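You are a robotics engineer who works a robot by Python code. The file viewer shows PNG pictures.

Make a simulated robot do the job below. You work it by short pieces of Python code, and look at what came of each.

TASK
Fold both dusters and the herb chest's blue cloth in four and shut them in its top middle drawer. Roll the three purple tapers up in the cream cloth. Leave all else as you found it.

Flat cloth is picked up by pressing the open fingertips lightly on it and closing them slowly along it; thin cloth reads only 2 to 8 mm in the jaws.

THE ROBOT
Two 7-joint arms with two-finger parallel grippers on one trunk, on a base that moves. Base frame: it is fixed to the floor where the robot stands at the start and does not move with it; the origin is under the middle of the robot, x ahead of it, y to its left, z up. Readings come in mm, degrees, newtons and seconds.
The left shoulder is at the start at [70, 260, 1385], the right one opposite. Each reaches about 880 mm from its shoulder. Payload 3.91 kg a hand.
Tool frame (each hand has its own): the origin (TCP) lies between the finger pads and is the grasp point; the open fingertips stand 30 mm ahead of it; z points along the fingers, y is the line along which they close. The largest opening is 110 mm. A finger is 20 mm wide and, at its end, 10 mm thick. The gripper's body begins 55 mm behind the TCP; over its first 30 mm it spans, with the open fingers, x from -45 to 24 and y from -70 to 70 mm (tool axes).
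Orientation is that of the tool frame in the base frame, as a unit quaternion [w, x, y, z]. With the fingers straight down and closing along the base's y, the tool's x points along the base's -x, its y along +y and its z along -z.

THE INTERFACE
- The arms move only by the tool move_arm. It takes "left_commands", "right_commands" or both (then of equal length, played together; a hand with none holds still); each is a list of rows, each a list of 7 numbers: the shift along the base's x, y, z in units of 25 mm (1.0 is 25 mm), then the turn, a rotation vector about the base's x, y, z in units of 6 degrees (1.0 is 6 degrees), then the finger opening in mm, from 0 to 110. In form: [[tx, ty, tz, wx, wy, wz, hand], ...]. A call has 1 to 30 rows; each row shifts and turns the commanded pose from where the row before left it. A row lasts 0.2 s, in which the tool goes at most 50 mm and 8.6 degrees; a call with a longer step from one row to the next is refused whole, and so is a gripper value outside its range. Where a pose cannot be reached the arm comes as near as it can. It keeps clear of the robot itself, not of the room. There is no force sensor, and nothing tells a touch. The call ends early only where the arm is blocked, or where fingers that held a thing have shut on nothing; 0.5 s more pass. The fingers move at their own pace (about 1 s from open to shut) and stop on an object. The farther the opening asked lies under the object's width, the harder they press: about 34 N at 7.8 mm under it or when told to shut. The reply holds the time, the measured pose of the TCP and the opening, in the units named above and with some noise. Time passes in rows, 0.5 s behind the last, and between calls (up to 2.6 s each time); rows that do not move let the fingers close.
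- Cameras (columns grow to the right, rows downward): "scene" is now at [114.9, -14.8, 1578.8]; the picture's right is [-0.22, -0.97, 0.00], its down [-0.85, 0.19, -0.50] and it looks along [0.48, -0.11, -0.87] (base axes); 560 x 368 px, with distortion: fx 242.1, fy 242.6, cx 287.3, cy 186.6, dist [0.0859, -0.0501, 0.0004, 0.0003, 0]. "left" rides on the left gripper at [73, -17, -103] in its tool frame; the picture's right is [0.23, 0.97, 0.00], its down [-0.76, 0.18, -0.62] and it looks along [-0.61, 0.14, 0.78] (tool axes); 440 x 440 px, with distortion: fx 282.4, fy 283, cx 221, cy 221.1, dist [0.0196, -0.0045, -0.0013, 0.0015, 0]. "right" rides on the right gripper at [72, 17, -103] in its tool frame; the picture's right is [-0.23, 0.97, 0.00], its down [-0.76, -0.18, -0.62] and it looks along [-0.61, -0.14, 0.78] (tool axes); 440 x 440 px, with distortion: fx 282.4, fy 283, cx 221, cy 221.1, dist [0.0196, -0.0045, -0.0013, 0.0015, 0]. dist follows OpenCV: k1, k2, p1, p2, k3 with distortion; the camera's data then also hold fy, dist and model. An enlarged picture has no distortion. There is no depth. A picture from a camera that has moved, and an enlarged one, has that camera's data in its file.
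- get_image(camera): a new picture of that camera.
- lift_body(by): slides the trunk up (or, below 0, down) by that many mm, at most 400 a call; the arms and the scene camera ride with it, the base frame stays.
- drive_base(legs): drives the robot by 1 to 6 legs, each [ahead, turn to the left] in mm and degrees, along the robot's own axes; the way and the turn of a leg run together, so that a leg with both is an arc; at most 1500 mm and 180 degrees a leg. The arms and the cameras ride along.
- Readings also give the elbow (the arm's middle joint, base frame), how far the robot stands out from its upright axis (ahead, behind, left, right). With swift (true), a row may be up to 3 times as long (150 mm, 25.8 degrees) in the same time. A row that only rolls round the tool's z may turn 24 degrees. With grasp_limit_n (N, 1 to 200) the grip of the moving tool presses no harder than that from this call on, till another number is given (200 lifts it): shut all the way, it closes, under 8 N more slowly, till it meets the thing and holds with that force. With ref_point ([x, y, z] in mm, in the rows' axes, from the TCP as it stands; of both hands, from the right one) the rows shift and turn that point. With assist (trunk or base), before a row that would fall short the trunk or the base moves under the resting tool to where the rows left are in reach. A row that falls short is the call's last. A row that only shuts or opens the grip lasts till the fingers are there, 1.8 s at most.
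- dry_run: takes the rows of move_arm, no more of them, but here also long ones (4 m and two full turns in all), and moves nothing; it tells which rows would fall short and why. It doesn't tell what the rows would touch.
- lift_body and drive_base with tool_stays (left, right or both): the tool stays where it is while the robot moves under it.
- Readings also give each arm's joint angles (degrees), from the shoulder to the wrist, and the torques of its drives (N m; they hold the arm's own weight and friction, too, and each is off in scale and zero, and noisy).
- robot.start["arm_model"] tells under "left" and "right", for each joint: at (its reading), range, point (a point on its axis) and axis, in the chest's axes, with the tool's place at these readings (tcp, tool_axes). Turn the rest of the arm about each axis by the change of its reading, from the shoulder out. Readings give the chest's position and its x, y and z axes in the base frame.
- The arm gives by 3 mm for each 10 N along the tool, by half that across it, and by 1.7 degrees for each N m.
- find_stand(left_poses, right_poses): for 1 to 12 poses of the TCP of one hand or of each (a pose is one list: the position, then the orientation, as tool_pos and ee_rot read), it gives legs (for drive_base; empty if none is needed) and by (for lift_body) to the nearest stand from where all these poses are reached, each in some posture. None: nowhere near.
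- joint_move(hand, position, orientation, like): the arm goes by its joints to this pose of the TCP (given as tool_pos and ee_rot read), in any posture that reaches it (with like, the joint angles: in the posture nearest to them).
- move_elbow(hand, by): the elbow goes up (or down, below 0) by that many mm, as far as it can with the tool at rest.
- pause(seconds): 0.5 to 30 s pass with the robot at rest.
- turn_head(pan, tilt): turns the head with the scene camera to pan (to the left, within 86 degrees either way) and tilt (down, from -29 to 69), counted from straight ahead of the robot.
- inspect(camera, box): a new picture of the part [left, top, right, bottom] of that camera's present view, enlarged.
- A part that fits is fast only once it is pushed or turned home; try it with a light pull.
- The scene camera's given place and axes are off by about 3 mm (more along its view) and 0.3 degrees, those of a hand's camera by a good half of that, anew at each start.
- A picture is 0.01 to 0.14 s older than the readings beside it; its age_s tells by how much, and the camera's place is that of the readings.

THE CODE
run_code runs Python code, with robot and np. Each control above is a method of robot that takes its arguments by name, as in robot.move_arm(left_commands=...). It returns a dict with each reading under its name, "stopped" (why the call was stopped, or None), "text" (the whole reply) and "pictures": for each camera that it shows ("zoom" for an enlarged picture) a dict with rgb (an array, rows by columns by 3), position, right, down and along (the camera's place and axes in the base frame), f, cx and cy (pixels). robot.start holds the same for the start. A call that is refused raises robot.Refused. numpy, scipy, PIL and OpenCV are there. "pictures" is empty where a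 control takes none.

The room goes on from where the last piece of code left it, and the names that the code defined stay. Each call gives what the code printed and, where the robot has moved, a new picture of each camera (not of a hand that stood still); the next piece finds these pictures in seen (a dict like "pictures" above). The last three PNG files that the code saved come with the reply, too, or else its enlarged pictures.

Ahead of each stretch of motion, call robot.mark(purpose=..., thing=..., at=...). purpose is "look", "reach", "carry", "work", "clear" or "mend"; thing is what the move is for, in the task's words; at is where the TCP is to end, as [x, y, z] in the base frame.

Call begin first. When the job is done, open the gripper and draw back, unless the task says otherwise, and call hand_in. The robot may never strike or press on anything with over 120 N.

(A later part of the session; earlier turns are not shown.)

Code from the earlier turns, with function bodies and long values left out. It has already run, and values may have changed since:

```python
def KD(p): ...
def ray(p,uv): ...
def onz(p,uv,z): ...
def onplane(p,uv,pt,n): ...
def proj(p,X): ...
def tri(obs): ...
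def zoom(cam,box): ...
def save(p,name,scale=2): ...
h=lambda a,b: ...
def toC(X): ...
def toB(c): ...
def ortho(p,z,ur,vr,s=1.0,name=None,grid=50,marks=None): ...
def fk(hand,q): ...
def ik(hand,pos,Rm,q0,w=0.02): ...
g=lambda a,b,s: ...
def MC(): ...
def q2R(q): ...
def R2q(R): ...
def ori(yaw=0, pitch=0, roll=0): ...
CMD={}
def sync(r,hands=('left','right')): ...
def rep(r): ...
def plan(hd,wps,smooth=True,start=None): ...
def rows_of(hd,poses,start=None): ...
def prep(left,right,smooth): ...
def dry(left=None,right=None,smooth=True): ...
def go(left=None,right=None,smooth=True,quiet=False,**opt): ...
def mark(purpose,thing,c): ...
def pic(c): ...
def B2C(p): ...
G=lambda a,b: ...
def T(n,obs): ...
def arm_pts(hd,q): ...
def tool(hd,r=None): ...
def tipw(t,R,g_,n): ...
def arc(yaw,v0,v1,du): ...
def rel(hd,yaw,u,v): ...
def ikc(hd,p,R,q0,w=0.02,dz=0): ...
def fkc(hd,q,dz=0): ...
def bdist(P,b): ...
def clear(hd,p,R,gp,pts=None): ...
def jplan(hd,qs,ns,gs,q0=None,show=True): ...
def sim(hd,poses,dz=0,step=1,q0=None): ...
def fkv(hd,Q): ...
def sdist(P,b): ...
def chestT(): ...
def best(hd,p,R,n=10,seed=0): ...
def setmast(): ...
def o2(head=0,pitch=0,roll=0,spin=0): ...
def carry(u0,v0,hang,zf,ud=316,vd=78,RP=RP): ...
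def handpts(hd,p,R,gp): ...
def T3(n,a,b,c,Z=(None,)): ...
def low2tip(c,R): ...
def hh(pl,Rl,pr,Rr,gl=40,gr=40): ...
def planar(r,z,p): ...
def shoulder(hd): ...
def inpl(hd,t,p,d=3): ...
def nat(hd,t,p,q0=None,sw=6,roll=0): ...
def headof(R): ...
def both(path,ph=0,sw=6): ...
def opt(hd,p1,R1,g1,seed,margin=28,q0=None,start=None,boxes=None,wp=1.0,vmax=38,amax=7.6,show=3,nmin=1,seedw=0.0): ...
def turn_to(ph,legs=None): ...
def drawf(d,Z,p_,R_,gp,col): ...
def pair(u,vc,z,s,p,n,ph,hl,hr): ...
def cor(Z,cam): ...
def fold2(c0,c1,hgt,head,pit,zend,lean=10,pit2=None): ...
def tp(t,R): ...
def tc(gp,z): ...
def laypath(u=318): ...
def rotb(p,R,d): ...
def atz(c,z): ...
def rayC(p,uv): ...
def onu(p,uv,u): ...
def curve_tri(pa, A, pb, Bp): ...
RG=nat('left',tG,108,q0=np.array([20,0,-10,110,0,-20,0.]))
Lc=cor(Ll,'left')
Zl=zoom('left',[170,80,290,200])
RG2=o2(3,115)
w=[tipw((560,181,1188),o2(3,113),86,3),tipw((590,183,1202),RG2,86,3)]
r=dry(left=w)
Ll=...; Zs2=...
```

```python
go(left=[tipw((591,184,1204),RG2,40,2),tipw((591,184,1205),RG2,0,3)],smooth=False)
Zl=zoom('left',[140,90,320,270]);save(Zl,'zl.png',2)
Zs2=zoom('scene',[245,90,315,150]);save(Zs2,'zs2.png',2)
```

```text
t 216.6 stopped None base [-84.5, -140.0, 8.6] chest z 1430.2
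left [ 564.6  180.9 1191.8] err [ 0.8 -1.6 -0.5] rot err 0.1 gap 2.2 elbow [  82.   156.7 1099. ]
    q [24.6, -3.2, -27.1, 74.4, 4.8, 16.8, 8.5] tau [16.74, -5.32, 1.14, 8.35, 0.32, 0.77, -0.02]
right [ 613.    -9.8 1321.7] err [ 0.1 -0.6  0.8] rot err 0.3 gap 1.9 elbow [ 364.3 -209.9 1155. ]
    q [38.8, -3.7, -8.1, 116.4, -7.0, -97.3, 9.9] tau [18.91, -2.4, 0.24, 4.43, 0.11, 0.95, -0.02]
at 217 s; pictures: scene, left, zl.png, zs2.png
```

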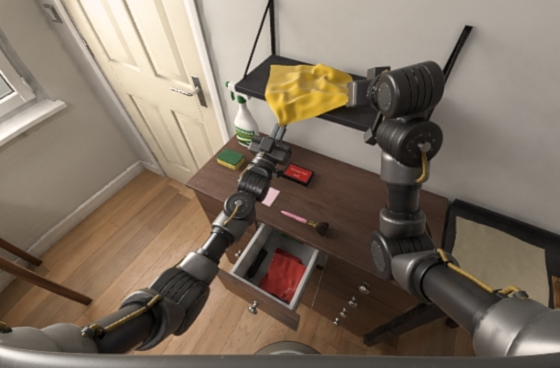

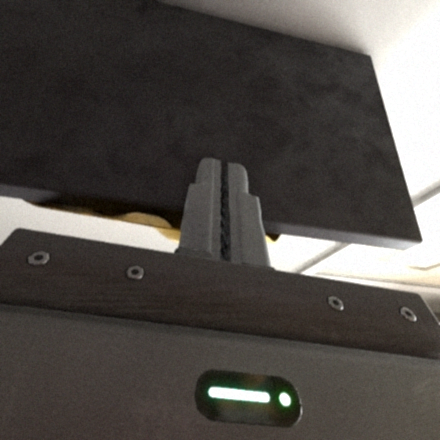

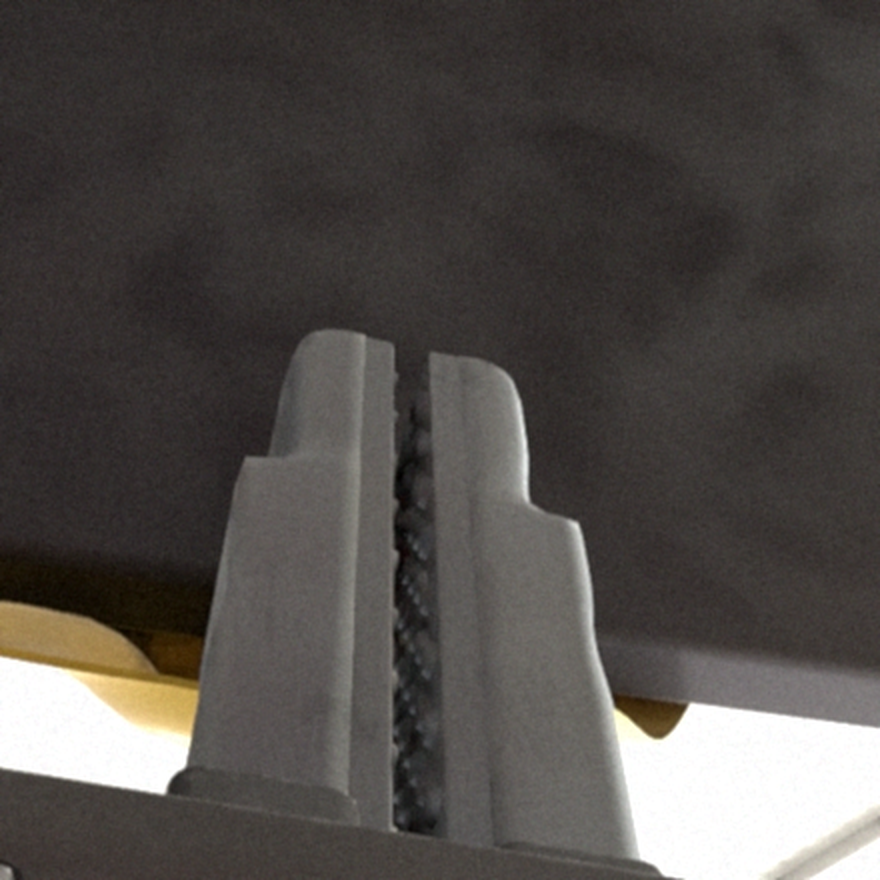

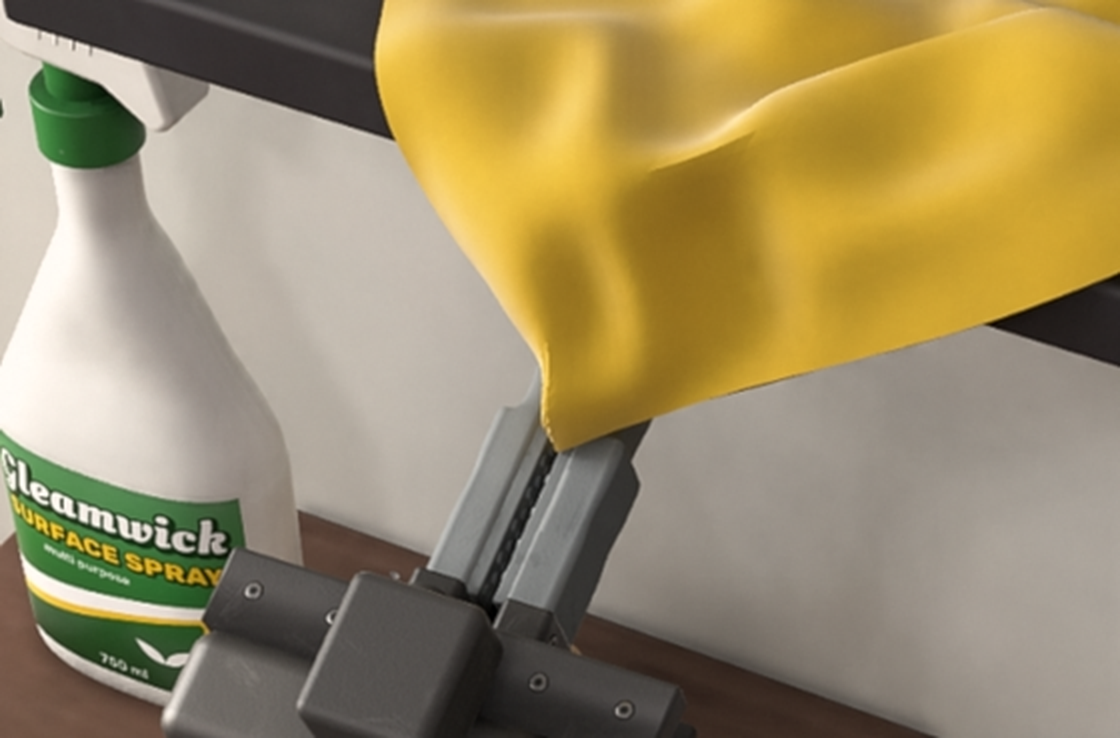

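```python
OFF={'left':np.array([-10,0,-24.]),'right':np.array([8,0,-3.])}
def pw(hd,P,pit,n,head=None,g=None,roll=0):
    P=np.array(P,float)
    R=o2(head,pit,roll) if head is not None else nat(hd,P,pit,q0=np.array([30,0,-20,110,0,-50,0.]))
    return tipw(P-R@OFF[hd],R,g,n)
def pinchpt(hd,p=None,R=None):
    if p is None: p,R=CMD[hd][:2]
    return p+30*R[:,2]+R@OFF[hd]
print(pinchpt('left'),pinchpt('right'),np.linalg.norm(pinchpt('left')-pinchpt('right')))
wl=[pw('left',(540,181,1218),110,2),pw('left',(525,184,1262),102,2),pw('left',(512,190,1335),92,3),pw('left',(480,198,1440),96,4),pw('left',(445,203,1530),106,4)]
wr=[pw('right',(617,10,1308),60,2),pw('right',(608,14,1330),65,2),pw('right',(592,18,1370),75,3),pw('right',(562,22,1450),92,4),pw('right',(535,28,1530),108,4)]
PL,PR=plan('left',wl),plan('right',wr)
print([round(headof(x[1])) for x in wl],[round(headof(x[1])) for x in wr])
print([round(np.linalg.norm(pinchpt('left',a[0],a[1])-pinchpt('right',b[0],b[1]))) for a,b in zip(PL,PR)])
print([round(hh(a[0],a[1],b[0],b[1],5,5)) for a,b in zip(PL,PR)])
sim('left',PL,step=2);sim('right',PR,step=2)
r=dry(left=wl,right=wr)
```

```text
[ 565.1  182.6 1203.9] [ 628.4    1.2 1299.8] 214.77184476879768
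[4, 5, 7, 9, 10] [36, 37, 39, 42, 46]
[211, 208, 205, 201, 198, 195, 193, 192, 193, 194, 194, 195, 196, 196, 197]
[164, 156, 143, 129, 117, 107, 101, 100, 100, 102, 105, 107, 106, 105, 105]
1 [ 549.5  181.2 1196.7] q [ 22.2  -1.6 -27.2  81.1   4.6  10.3   8.3] e0 elb [  65.3  159.5 1090.9] shelf 26
3 [ 528.5  181.9 1225.6] q [ 20.1   0.2 -27.   94.4   4.3  -6.8   7.8] e0 elb [  48.4  164.3 1084.3] shelf 32
5 [ 515.9  185.4 1274.8] q [ 22.3   0.3 -26.1 106.    3.9 -27.8   7.7] e0 elb [  59.7  171.6 1090.6] shelf 44
7 [ 506.4  189.3 1324.8] q [ 27.5  -0.8 -24.9 113.5   3.2 -47.4   8.1] e0 elb [  89.4  179.9 1107.6] shelf 78
9 [ 491.8  193.4 1377.7] q [ 31.3  -1.4 -23.7 118.4   3.5 -54.2   8. ] e0 elb [ 110.1  186.8 1122.2] shelf 130
11 [ 475.1  197.2 1429.4] q [ 36.   -2.1 -22.4 122.5   3.5 -61.1   8.1] e0 elb [ 133.3  194.6 1141.3] torso 178
13 [ 458.8  200.2 1475.9] q [ 39.4  -2.5 -21.2 125.3   4.  -62.4   7.8] e0 elb [ 149.3  200.8 1156.8] torso 180
15 [ 442.   202.5 1518.7] q [ 42.8  -3.  -20.1 127.4   4.6 -63.1   7.1] e0 elb [ 164.5  205.9 1173.2] torso 183
1 [ 606.9   -4.5 1323.4] q [ 38.3  -4.1  -8.7 117.1  -7.1 -96.6  10.1] e0 elb [ 361.2 -208.4 1153.5] shelf 41
3 [ 596.2    0.3 1337.2] q [ 37.9  -4.9  -9.1 119.4  -7.3 -95.1   9.5] e0 elb [ 356.1 -204.6 1151.7] shelf 56
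5 [ 585.7    2.  1359.7] q [ 37.4  -5.5  -9.3 122.6  -7.4 -91.9   8.9] e0 elb [ 351.9 -202.4 1149.8] shelf 81
7 [ 573.4    2.8 1384.7] q [ 36.8  -6.1  -9.6 125.8  -7.5 -88.    8.4] e0 elb [ 347.4 -200.4 1147.7] shelf 109
9 [ 557.9    3.2 1419. ] q [ 36.6  -7.1  -9.8 129.1  -7.5 -82.8   7.7] e0 elb [ 343.1 -195.1 1147.7] shelf 133
11 [ 541.9    3.6 1457.1] q [ 37.  -10.1  -8.7 131.5  -7.7 -77.6   4.9] e0 elb [ 334.2 -178.1 1152. ] shelf 150
13 [ 528.     5.1 1493.2] q [ 38.7  -9.5  -9.6 132.6  -9.7 -72.    8.5] e0 elb [ 343.1 -177.6 1158.5] shelf 169
15 [ 515.3    7.9 1529.3] q [ 40.1 -11.2  -9.8 132.6  -8.9 -65.7   7.2] e0 elb [ 342.8 -165.4 1166.7] shelf 174
left_commands 15 max step 28.1 mm 4.1 deg
right_commands 15 max step 21.0 mm 4.3 deg
every row is in reach
at 217 s; pictures: scene
```

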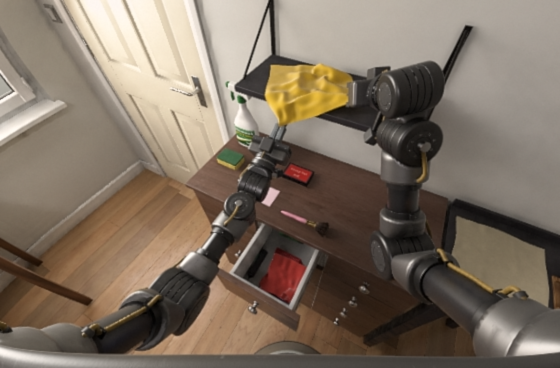

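```python
mark('carry','yellow duster',wr[-1][0])
go(left=PL[:7],right=PR[:7])
Zs=zoom('scene',[200,20,400,150]);save(Zs,'zs.png',2)
Ll=pic('left');save(Ll,'l.png',2)
```

```text
t 218.5 stopped None base [-84.5, -140.0, 8.6] chest z 1430.2
left [ 507.   187.7 1325.2] err [ 0.6 -1.6  0.4] rot err 0.4 gap 2.2 elbow [  90.6  177.7 1108. ]
    q [27.5, -1.2, -24.7, 113.5, 3.1, -47.9, 7.6] tau [15.12, -3.74, 1.83, 6.76, 0.18, 0.98, 0.04]
right [ 573.4    2.4 1385.8] err [ 0.  -0.4  1.1] rot err 0.3 gap 1.9 elbow [ 344.5 -195.6 1149. ]
    q [36.9, -7.0, -8.8, 125.8, -7.1, -88.3, 6.8] tau [17.51, -2.27, -0.45, 3.28, 0.09, 1.14, 0.06]
at 219 s; pictures: scene, right, left, zs.png, l.png
```

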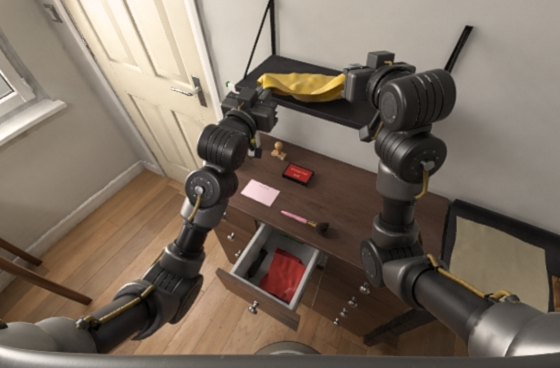

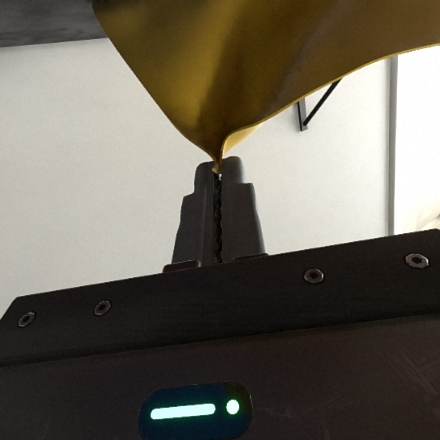

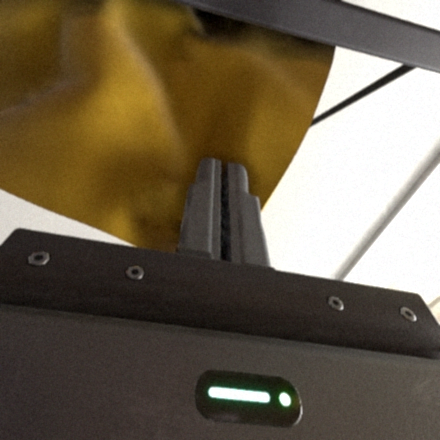

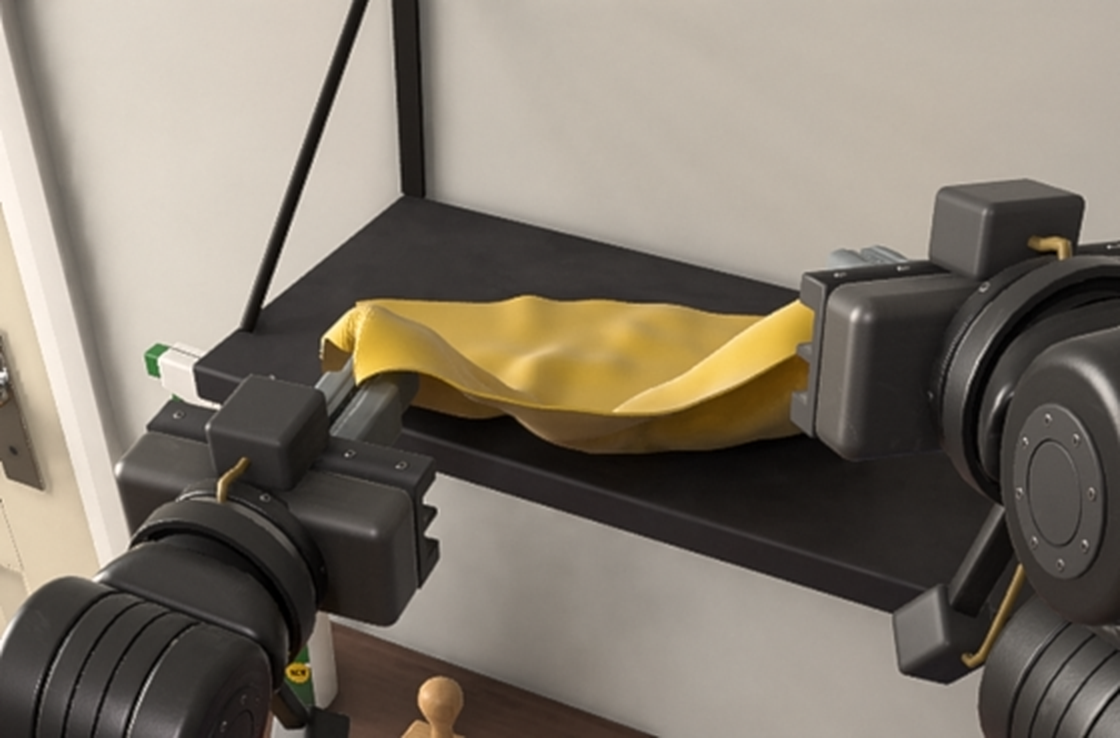

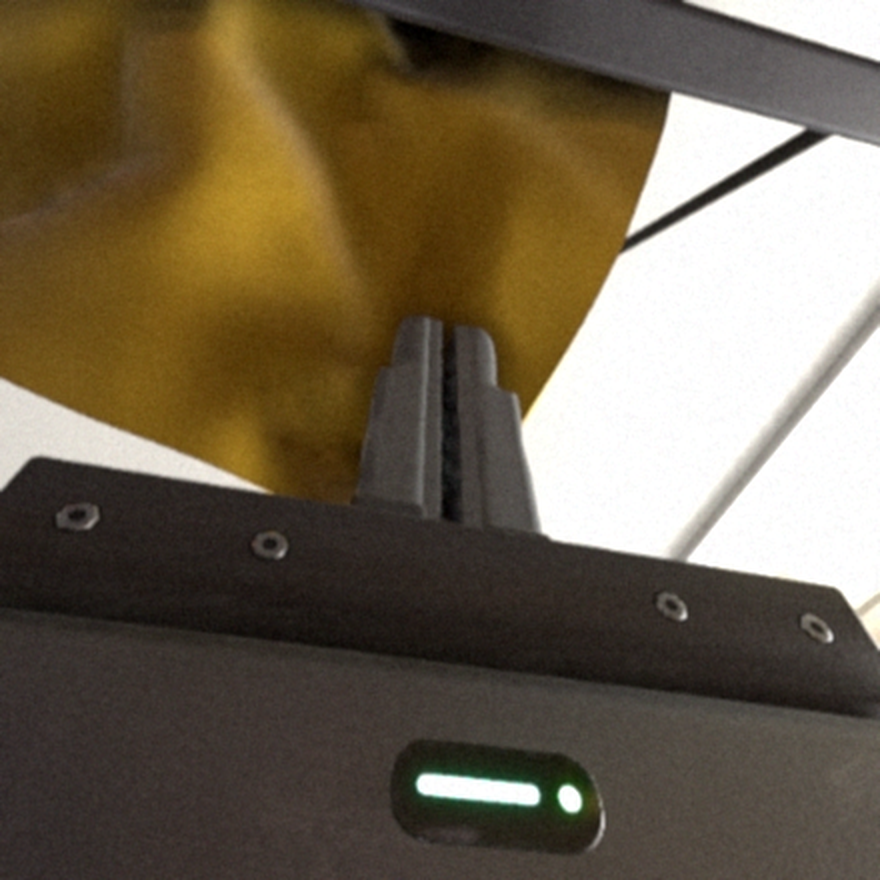

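```python
wl=[pw('left',(480,202,1440),96,4),pw('left',(442,208,1528),106,4)]
wr=[pw('right',(564,18,1455),92,4),pw('right',(538,23,1535),108,4)]
r=dry(left=wl,right=wr)
if 'every' in r['text']:
    go(left=wl,right=wr)
    S=pic('scene');save(S,'s.png',2)
    Ll=pic('left');save(Ll,'l.png',2)
    Rr=pic('right');save(Rr,'r.png',2)
```

```text
left_commands 8 max step 29.0 mm 2.5 deg
right_commands 8 max step 21.3 mm 4.3 deg
every row is in reach
t 222.2 stopped None base [-84.5, -140.0, 8.6] chest z 1429.5
left [ 439.7  205.7 1516.2] err [ 0.7 -1.7 -0.5] rot err 0.3 gap 2.2 elbow [ 164.3  203.3 1171. ]
    q [42.5, -3.4, -19.9, 127.8, 6.0, -63.6, 5.1] tau [16.53, -3.8, 1.05, 2.91, 0.2, 0.9, -0.06]
right [ 518.3    2.1 1534.9] err [ 0.1 -1.   0.6] rot err 0.1 gap 1.9 elbow [ 379.3 -198.3 1174. ]
    q [42.9, -3.7, -15.8, 132.8, -1.3, -67.0, 9.9] tau [17.71, -2.71, 0.98, 2.04, 0.27, 0.98, -0.06]
at 223 s; pictures: scene, right, left, s.png, l.png, r.png
```

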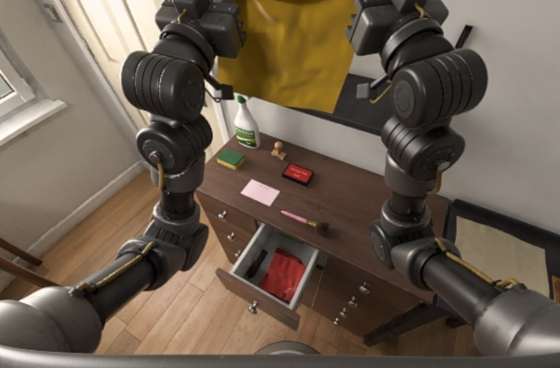

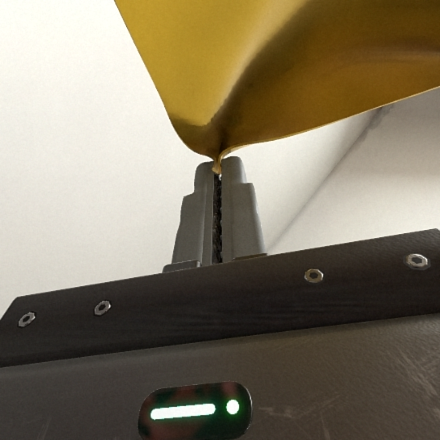

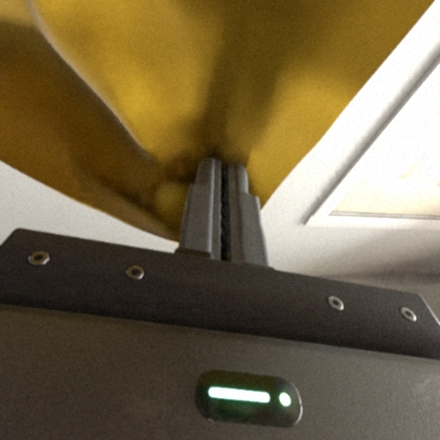

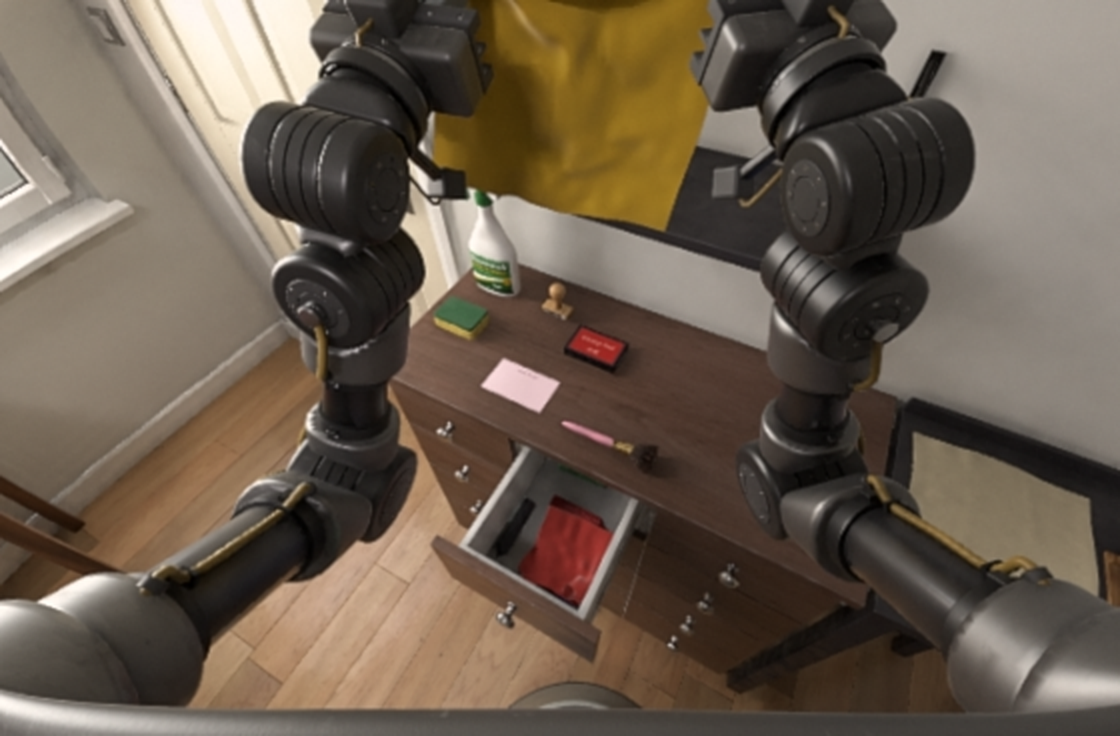

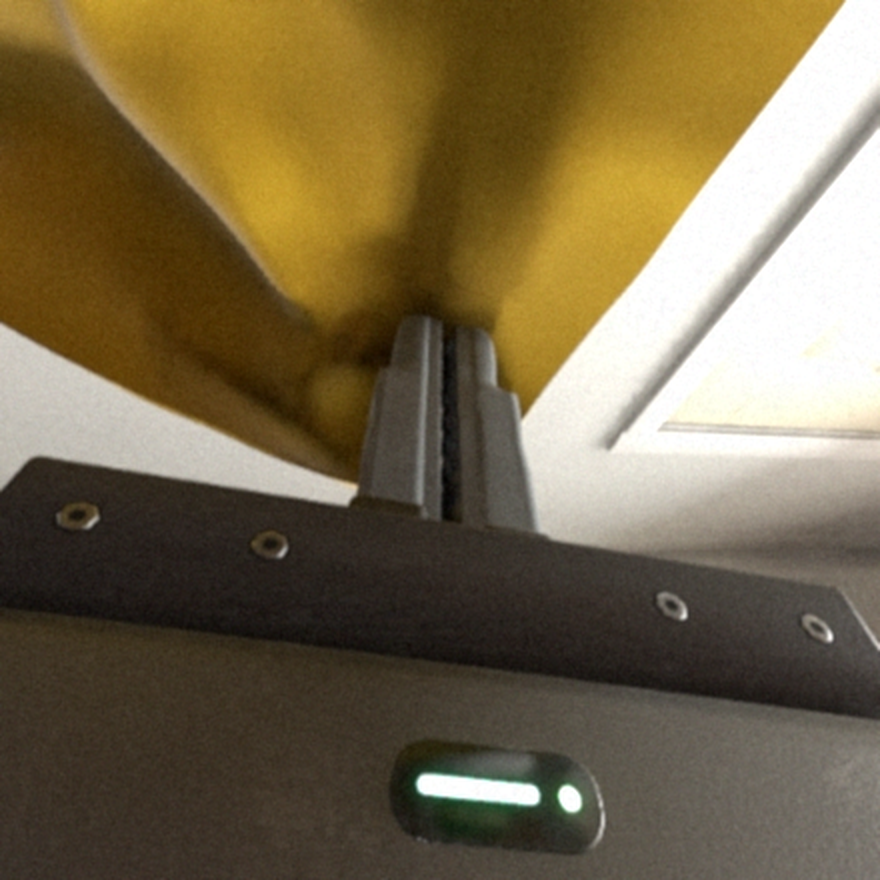

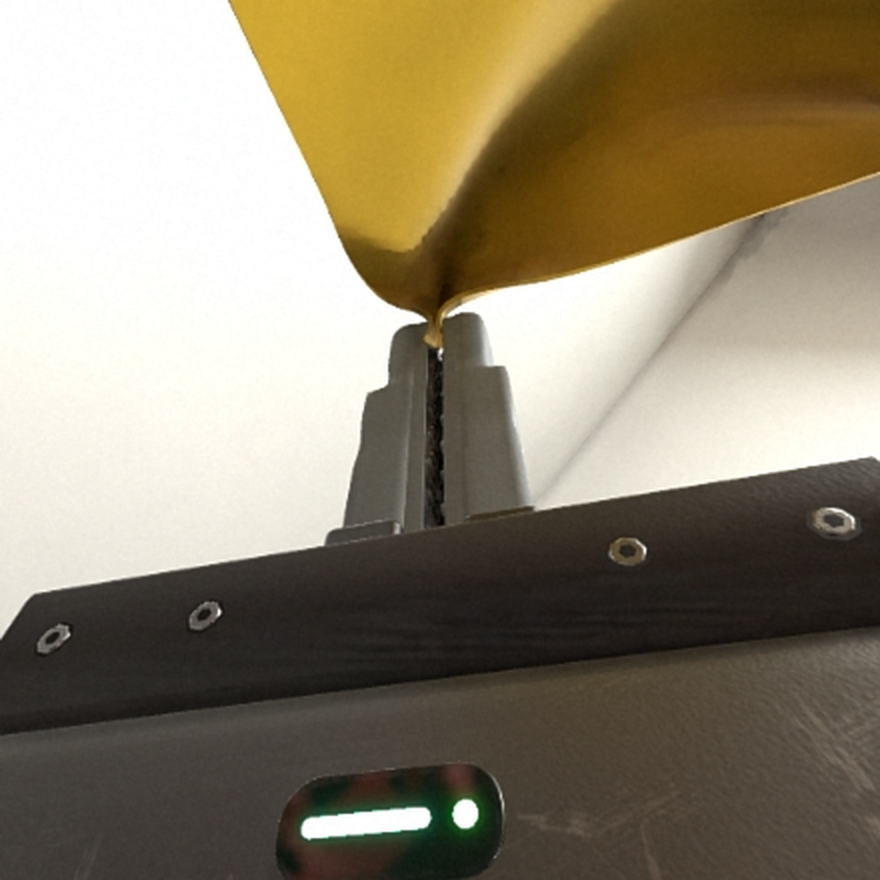

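```python
ph=27.8;nn=np.array([np.cos(np.radians(ph)),np.sin(np.radians(ph)),0])
for rad in (590,610,630):
    pt=np.array([-34,-160,0])+nn*rad
    print(rad,[toC(onplane(S,h(*p),toB(pt),MC()@nn)) for p in [(666,230),(470,190)]])
r=turn_to(-4.7);rep(r)
S=pic('scene');save(S,'s.png',2)
print(pinchpt('left'),pinchpt('right'))
```

```text
590 [array([ 534.2,   27.3, 1299.2]), array([ 435.3,  214.9, 1347.2])]
610 [array([ 553.9,   32.8, 1284.9]), array([ 450.8,  228.5, 1334.9])]
630 [array([ 573.7,   38.3, 1270.5]), array([ 466.2,  242. , 1322.6])]
base [ -35.9 -159.     0. ] heading -4.5 None
t 226.3 stopped None base [-86.2, -138.4, -23.7] chest z 1429.5
left [ 562.  -108.5 1516.7] err [0. 0. 0.] rot err 0.0 gap 2.2 elbow [ 329.9   43.9 1172. ]
    q [42.8, -2.5, -19.8, 127.7, 4.2, -63.6, 7.6] tau [17.15, -3.66, 1.42, 3.12, 0.29, 0.88, -0.07]
right [ 518.4 -322.9 1534.5] err [0. 0. 0.] rot err 0.0 gap 1.9 elbow [ 291.3 -401.6 1172. ]
    q [42.4, -5.7, -15.1, 132.8, 0.2, -67.1, 6.3] tau [17.85, -2.81, 0.24, 2.12, 0.02, 1.1, 0.0]
[ 564.9 -109.7 1527.9] [ 545.9 -316.9 1535.2]
at 226 s; pictures: scene, right, left, s.png
```

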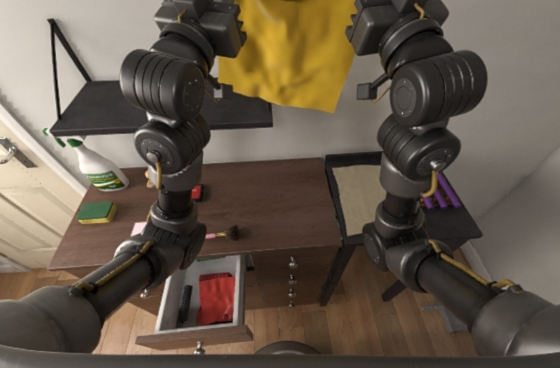

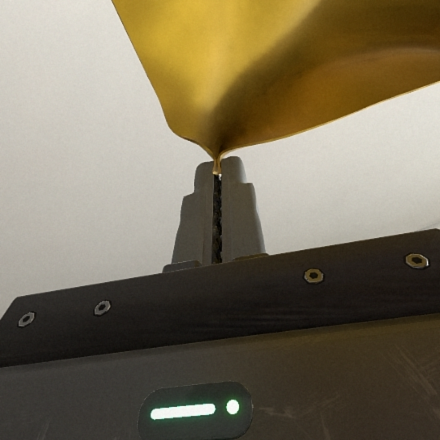

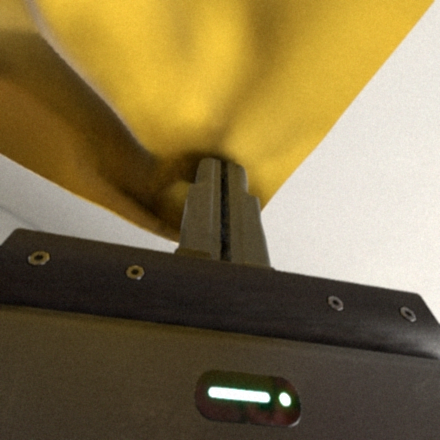

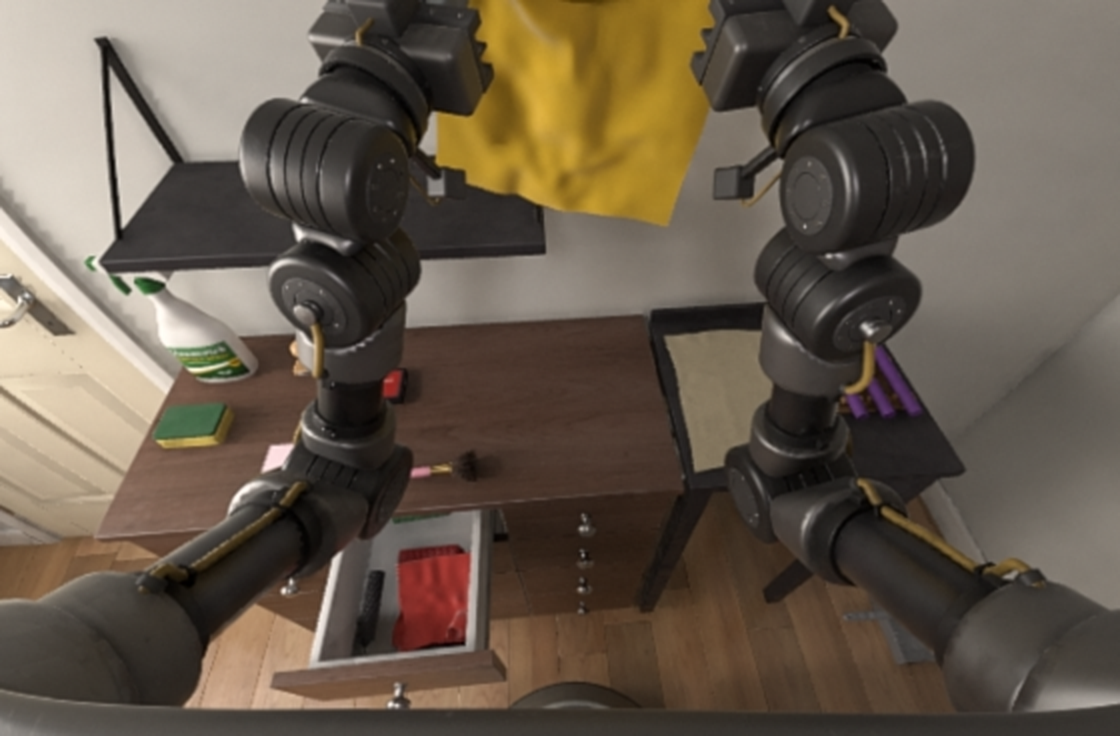

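```python
PH=-4.5;eY=np.array([-np.sin(np.radians(PH)),np.cos(np.radians(PH)),0]);nY=np.array([np.cos(np.radians(PH)),np.sin(np.radians(PH)),0])
def two(path,hl=None,hr=None):
    L=[];R=[]
    for k,(u,vc,z,sep,pl_,pr_,dl,n) in enumerate(path):
        c=np.array([u,vc,z],float)
        L.append(pw('left',c+eY*sep/2+np.array([dl[0],0,dl[1]]),pl_,n,head=None if hl is None else hl[k]));R.append(pw('right',c-eY*sep/2,pr_,n,head=None if hr is None else hr[k]))
    print('headings',[(round(headof(a[1])),round(headof(b[1]))) for a,b in zip(L,R)])
    return L,R
def check(wl,wr,step=2):
    PL,PR=plan('left',wl),plan('right',wr)
    print('sep',[round(np.linalg.norm(pinchpt('left',a[0],a[1])-pinchpt('right',b[0],b[1]))) for a,b in zip(PL,PR)])
    print('hh',min(round(hh(a[0],a[1],b[0],b[1],5,5)) for a,b in zip(PL,PR)))
    sim('left',PL,step=step);sim('right',PR,step=step)
    return dry(left=wl,right=wr)
wl,wr=two([(528,-211,1490,208,92,95,(-12,-5),3),(515,-210,1400,210,76,80,(-12,-5),3),(500,-208,1290,212,64,68,(-10,0),4),(485,-206,1190,212,54,60,(-8,0),4)])
r=check(wl,wr)
```

```text
headings [(-23, 12), (-12, 12), (-21, 12), (-23, 13)]
sep [208, 207, 207, 208, 209, 209, 210, 210, 211, 211, 212, 212, 212, 212]
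hh 104
1 [ 544.2 -107.2 1507.3] q [ 42.6  -3.5 -20.1 131.6   5.1 -72.1   5.9] e0 elb [ 328.3   36.9 1171.7] shelf 176
3 [ 518.9 -105.1 1474.8] q [ 40.7  -5.2 -18.9 137.   -0.  -85.2   8.5] e0 elb [ 318.4   27.3 1163.8] shelf 192
5 [ 507.4 -104.2 1417.6] q [ 41.3   1.  -22.7 138.6 -23.8 -98.   40.2] e0 elb [ 325.6   65.9 1164.4] shelf 154
7 [ 499.3 -102.6 1359.9] q [  35.8    1.7  -24.6  138.8  -23.8 -101.6   40.9] e0 elb [ 299.    71.9 1139.2] shelf 105
9 [ 492.5  -99.9 1308.7] q [ 27.1   1.  -23.3 138.7 -12.8 -97.6  25.4] e0 elb [ 252.    71.3 1105.6] shelf 78
11 [ 485.7  -98.  1258.6] q [ 20.    0.3 -22.9 137.4  -5.  -94.6  14.2] e0 elb [ 210.1   70.8 1083.7] shelf 72
13 [ 478.9  -96.6 1209.5] q [ 14.4   0.8 -22.9 135.   -2.6 -91.8  10.2] e0 elb [ 176.4   76.7 1070.2] shelf 87
14 [ 475.4  -96.1 1185.4] q [ 11.9   0.7 -22.7 133.5  -1.3 -90.4   7.7] e0 elb [ 160.3   77.1 1065.1] shelf 104
1 [ 508.  -321.9 1525.9] q [ 43.3  -4.2 -16.6 135.3   0.4 -74.4   8.2] e0 elb [ 295.2 -411.6 1175.8] torso 187
3 [ 492.9 -320.5 1495.6] q [ 42.7  -4.1 -18.1 139.    2.2 -86.    7. ] e0 elb [ 292.2 -411.4 1172.6] torso 174
5 [ 485.2 -320.  1442.2] q [ 38.7  -3.5 -19.2 140.9   1.2 -93.8   8.1] e0 elb [ 273.6 -413.6 1153.6] torso 165
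7 [ 478.9 -319.4 1385.7] q [ 32.6  -3.6 -19.2 141.   -0.1 -96.2   7.6] e3 elb [ 242.7 -410.  1127.6] torso 152
9 [ 473.1 -318.8 1333.1] q [ 26.   -2.6 -19.8 141.   -0.1 -95.6   6.7] e1 elb [ 206.5 -413.3 1103. ] torso 141
11 [ 467.1 -317.9 1282.5] q [ 19.8  -1.1 -20.7 139.9   0.2 -93.    6.2] e0 elb [ 169.6 -420.  1083.6] torso 134
13 [ 460.9 -316.8 1234. ] q [ 14.    0.5 -21.4 137.9   0.5 -88.9   5.8] e0 elb [ 133.  -427.2 1069.2] torso 133
14 [ 457.8 -316.2 1210.4] q [ 11.5   1.2 -21.7 136.6   0.7 -87.    5.4] e0 elb [ 116.5 -430.  1064.2] torso 134
left_commands 14 max step 32.5 mm 6.4 deg
right_commands 14 max step 30.3 mm 5.0 deg
every row is in reach
at 227 s; pictures: scene
```

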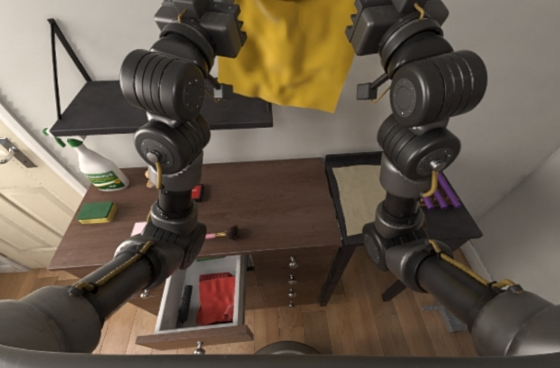

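```python
wl,wr=two([(526,-211,1510,208,95,98,(-12,-5),3),(516,-210,1410,210,77,81,(-12,-5),3),(502,-208,1295,212,64,68,(-10,0),4),(485,-206,1190,212,54,60,(-8,0),4)],hl=[-22,-22,-22,-22],hr=[12,12,12,13])
r=check(wl,wr,4)
if 'every' in r['text']:
    mark('work','yellow duster',wr[-1][0])
    go(left=wl,right=wr)
    Zs=zoom('scene',[200,100,380,260]);save(Zs,'zs.png',2)
    Ll=pic('left');save(Ll,'l.png',2)
    Rr=pic('right');save(Rr,'r.png',2)
```

```text
headings [(-22, 12), (-22, 12), (-22, 12), (-22, 13)]
sep [207, 207, 207, 208, 209, 209, 210, 211, 211, 211, 212, 212, 212, 212]
hh 110
1 [ 543.  -107.5 1513.6] q [ 42.4  -6.3 -19.4 131.6   8.5 -71.7  -0. ] e0 elb [ 324.6   19.5 1172.2] shelf 180
5 [ 508.2 -103.3 1432.5] q [ 35.4 -14.4 -11.1 139.  -10.7 -93.6   5.7] e0 elb [ 283.   -25.4 1149.8] shelf 169
9 [ 494.7  -99.5 1314.8] q [ 22.8 -11.9 -12.6 138.8 -11.3 -96.5   5.5] e0 elb [ 218.6   -5.3 1101.3] shelf 78
13 [ 479.6  -96.8 1210.8] q [ 11.9  -7.4 -13.9 135.  -15.1 -92.   10.4] e0 elb [ 157.4   28.3 1069.7] shelf 86
14 [ 475.4  -96.3 1185.4] q [  9.9  -5.8 -14.5 133.5 -16.4 -90.6  12.8] e0 elb [ 145.3   39.5 1064.7] shelf 104
1 [ 506.5 -321.8 1531.7] q [ 43.2  -6.5 -15.1 135.4   0.1 -73.9   5.8] e0 elb [ 294.7 -397.7 1176.5] torso 183
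5 [ 485.2 -320.1 1456.4] q [ 39.1  -8.  -15.4 140.8  -0.8 -93.7   4.5] e0 elb [ 275.9 -386.2 1158.4] torso 161
9 [ 475.  -318.7 1339.1] q [ 26.8  -3.6 -19.  140.9  -0.9 -96.3   6.6] e0 elb [ 211.3 -407.7 1106.1] torso 142
13 [ 461.7 -316.6 1235.3] q [ 14.2   0.1 -20.6 137.8  -2.1 -89.2   7.7] e0 elb [ 134.3 -424.8 1069.7] torso 134
14 [ 457.8 -316.  1210.4] q [ 11.4   1.  -20.9 136.6  -2.5 -87.    8.2] e0 elb [ 116.5 -429.4 1064.2] torso 135
left_commands 14 max step 38.1 mm 6.0 deg
right_commands 14 max step 35.5 mm 5.7 deg
left hand would fall short: row 2, 3, 4, 5, 6, 7, 8, 9, 10, 11, 12, 13, 14 (row 2: the arm would meet the robot's body; short by 10.0 mm and 2.0 degrees; another posture of the arm reaches the last pose; with assist the robot looks for a place from which the rows are in reach)
at 227 s; pictures: scene
```

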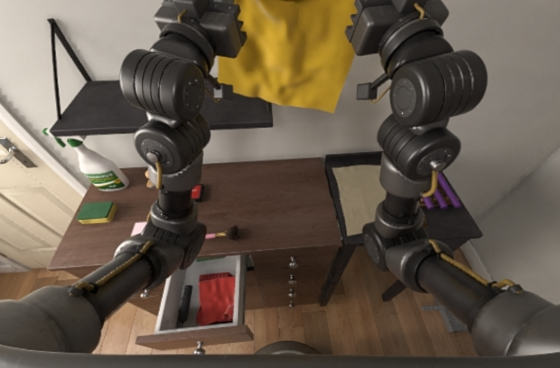

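```python
wl,wr=two([(526,-211,1510,208,95,98,(-12,-5),3),(516,-210,1410,210,77,81,(-12,-5),3),(502,-208,1295,212,64,68,(-10,0),4),(485,-206,1190,212,54,60,(-8,0),4)],hl=[-24.5,-25,-25,-24],hr=[12.5,13,13,13])
r=check(wl,wr,4)
if 'every' in r['text']:
    mark('work','yellow duster',wr[-1][0])
    go(left=wl,right=wr)
    Zs=zoom('scene',[200,100,380,260]);save(Zs,'zs.png',2)
    Ll=pic('left');save(Ll,'l.png',2)
    Rr=pic('right');save(Rr,'r.png',2)
```

```text
headings [(-24, 12), (-25, 13), (-25, 13), (-24, 13)]
sep [207, 207, 207, 208, 209, 209, 210, 211, 211, 211, 212, 212, 212, 212]
hh 112
1 [ 543.  -107.4 1513.6] q [ 44.3  -0.1 -20.9 131.6   0.2 -71.5  14.4] e0 elb [ 338.4   58.3 1178.9] shelf 180
5 [ 508.4 -103.  1432.5] q [ 46.8  11.  -39.4 139.2  30.1 -92.6   4.3] e0 elb [ 348.6  122.2 1190.2] shelf 169
9 [ 494.9  -99.  1314.8] q [ 35.9  14.2 -43.  139.   31.  -95.6   3.9] e0 elb [ 296.8  145.8 1141.4] shelf 78
13 [ 479.7  -96.4 1210.8] q [ 25.8  17.  -46.6 135.1  31.5 -91.5   4.5] e0 elb [ 241.9  167.1 1107.4] shelf 86
14 [ 475.5  -96.  1185.4] q [ 23.5  17.2 -47.3 133.6  32.  -90.2   4.1] e0 elb [ 228.5  169.8 1100.6] shelf 104
1 [ 506.5 -321.9 1531.7] q [ 43.9  -3.9 -16.7 135.4   0.3 -73.9   8.8] e0 elb [ 297.6 -413.8 1178.4] torso 188
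5 [ 485.3 -320.5 1456.4] q [ 40.8  -2.7 -20.8 140.8   8.  -93.6   3.4] e0 elb [ 282.9 -418.5 1162.4] torso 167
9 [ 475.1 -319.2 1339.1] q [ 25.1  -9.  -14.8 140.9  -0.8 -96.2  -0.8] e0 elb [ 203.  -373.9 1104.8] torso 132
13 [ 461.8 -316.8 1235.3] q [ 12.4  -5.1 -16.2 137.8  -4.9 -89.1   3.3] e0 elb [ 125.9 -392.5 1068.5] torso 128
14 [ 457.8 -316.  1210.4] q [  9.8  -3.8 -16.4 136.6  -6.9 -87.    5.8] e0 elb [ 108.8 -399.6 1063. ] torso 130
left_commands 14 max step 38.1 mm 6.0 deg
right_commands 14 max step 35.5 mm 5.7 deg
every row is in reach
t 231.2 stopped None base [-86.2, -138.4, -23.7] chest z 1430.1
left [ 475.1  -95.4 1185.9] err [-0.4  0.6  0.5] rot err 0.2 gap 2.2 elbow [ 318.3  223.1 1189. ]
    q [45.4, 28.0, -80.5, 133.8, 62.1, -89.8, 7.4] tau [14.43, 1.07, 5.77, 4.92, 0.14, 0.64, -0.08]
right [ 457.5 -315.1 1210.9] err [-0.3  1.   0.5] rot err 0.1 gap 1.9 elbow [ 125.7 -458.2 1069. ]
    q [13.5, 5.7, -26.0, 136.6, 2.9, -87.1, 9.9] tau [11.45, -2.42, 1.15, 5.03, 0.19, 0.96, -0.02]
at 232 s; pictures: scene, right, left, zs.png, l.png, r.png
```

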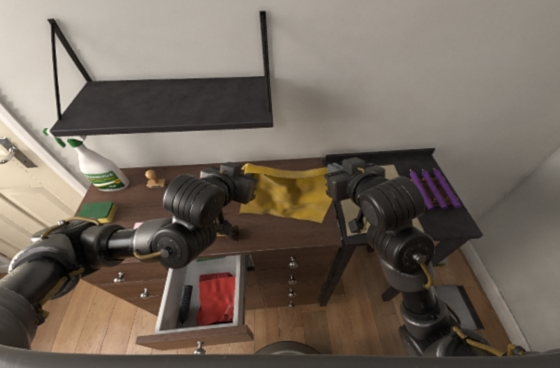

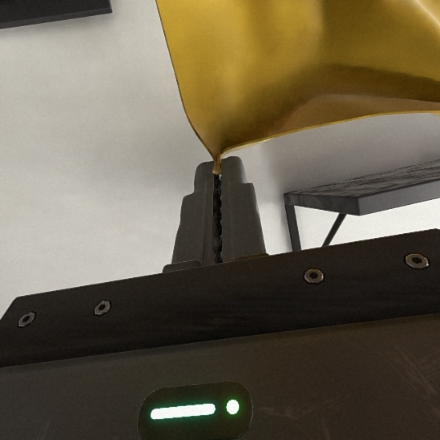

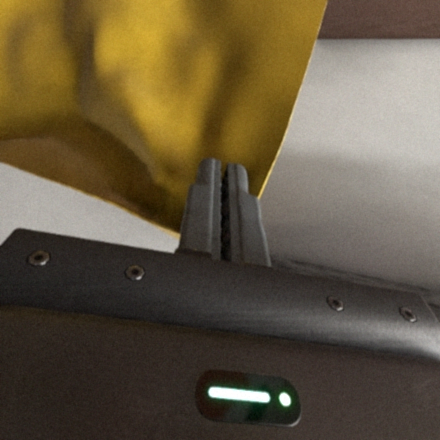

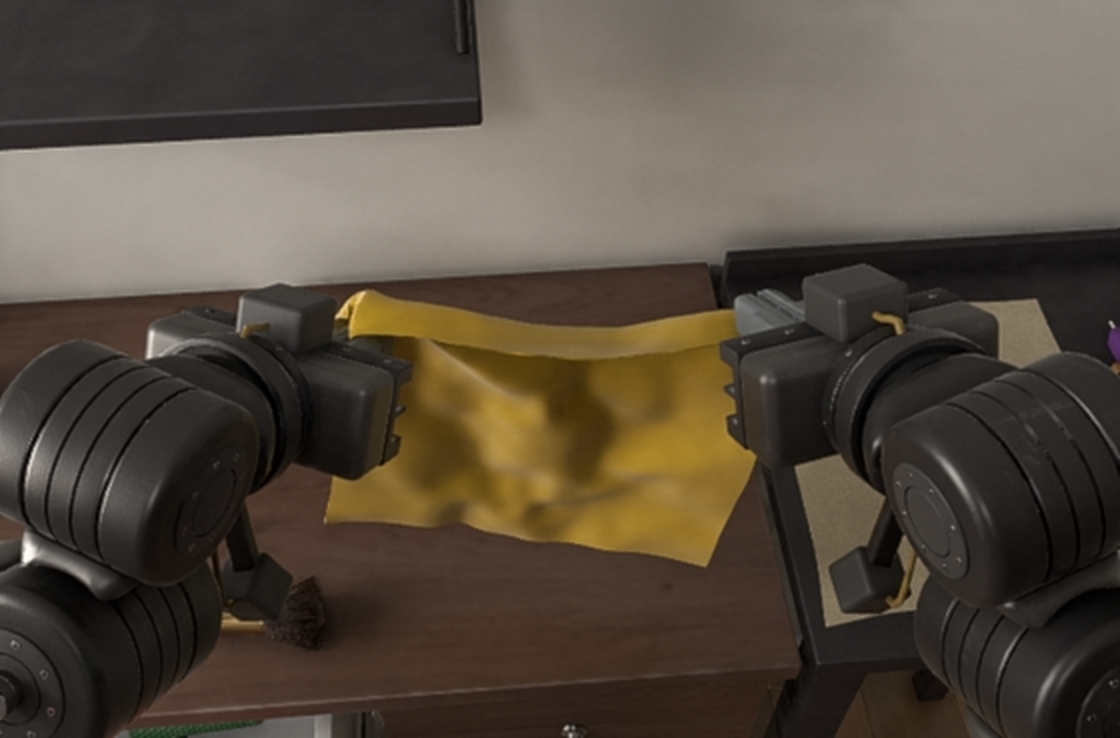

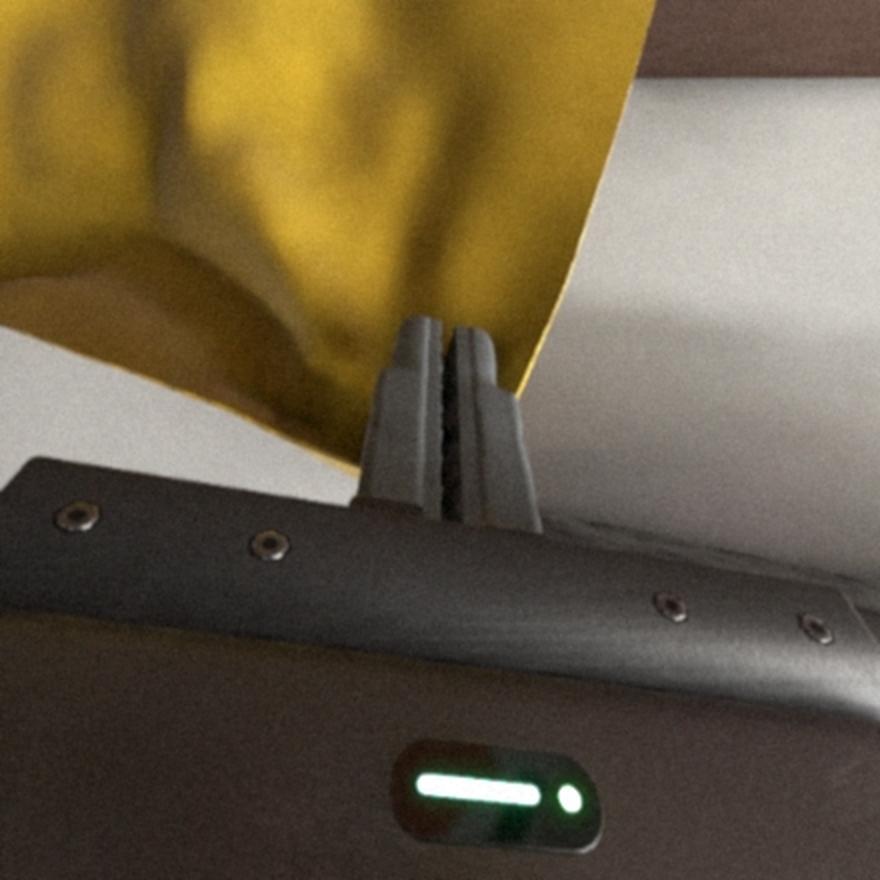

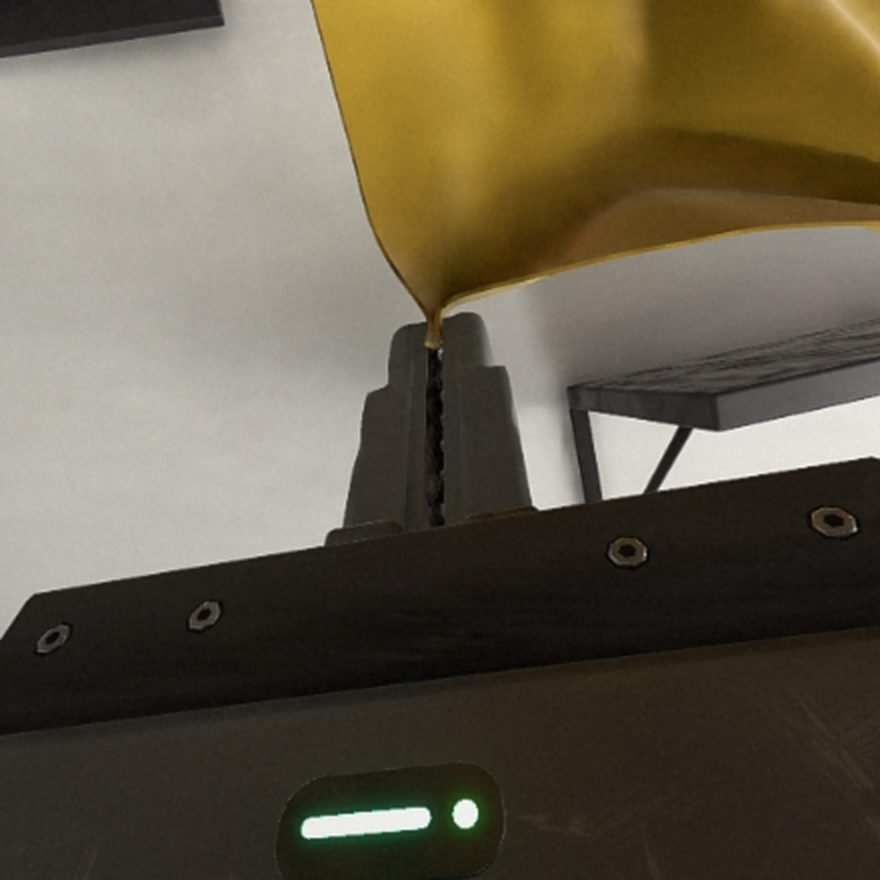

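```python
for z in (930,945,960,975,990):
    a=toC(onz(Zs,h(325,522),z));b=toC(onz(Zs,h(708,567),z));print(z,a,b,round(np.linalg.norm(a-b)),round(np.linalg.norm(a-pinchpt('left'))),round(np.linalg.norm(b-pinchpt('right'))))
print(pinchpt('left'),pinchpt('right'))
Zs2=zoom('scene',[225,150,345,230]);save(Zs2,'zs2.png',2)
curve_tri(cor(Rr,'right'),[(315,5)],Zs,[(765,440),(757,460),(735,510),(708,567)])
```

```text
930 [537.1 -42.6 930. ] [ 477.7 -314.9  930. ] 279 271 260
945 [527.5 -45.3 945. ] [ 469.5 -311.8  945. ] 273 255 245
960 [518. -48. 960.] [ 461.2 -308.7  960. ] 267 238 231
975 [508.4 -50.7 975. ] [ 452.9 -305.6  975. ] 261 222 216
990 [498.9 -53.4 990. ] [ 444.6 -302.5  990. ] 255 206 203
[ 485.3 -100.3 1190. ] [ 476.7 -311.7 1190. ]
(315, 5) [ 446.3 -321.9 1129.1] [3.4, 3.4] [765. 440.]
at 232 s; pictures: zs2.png
```

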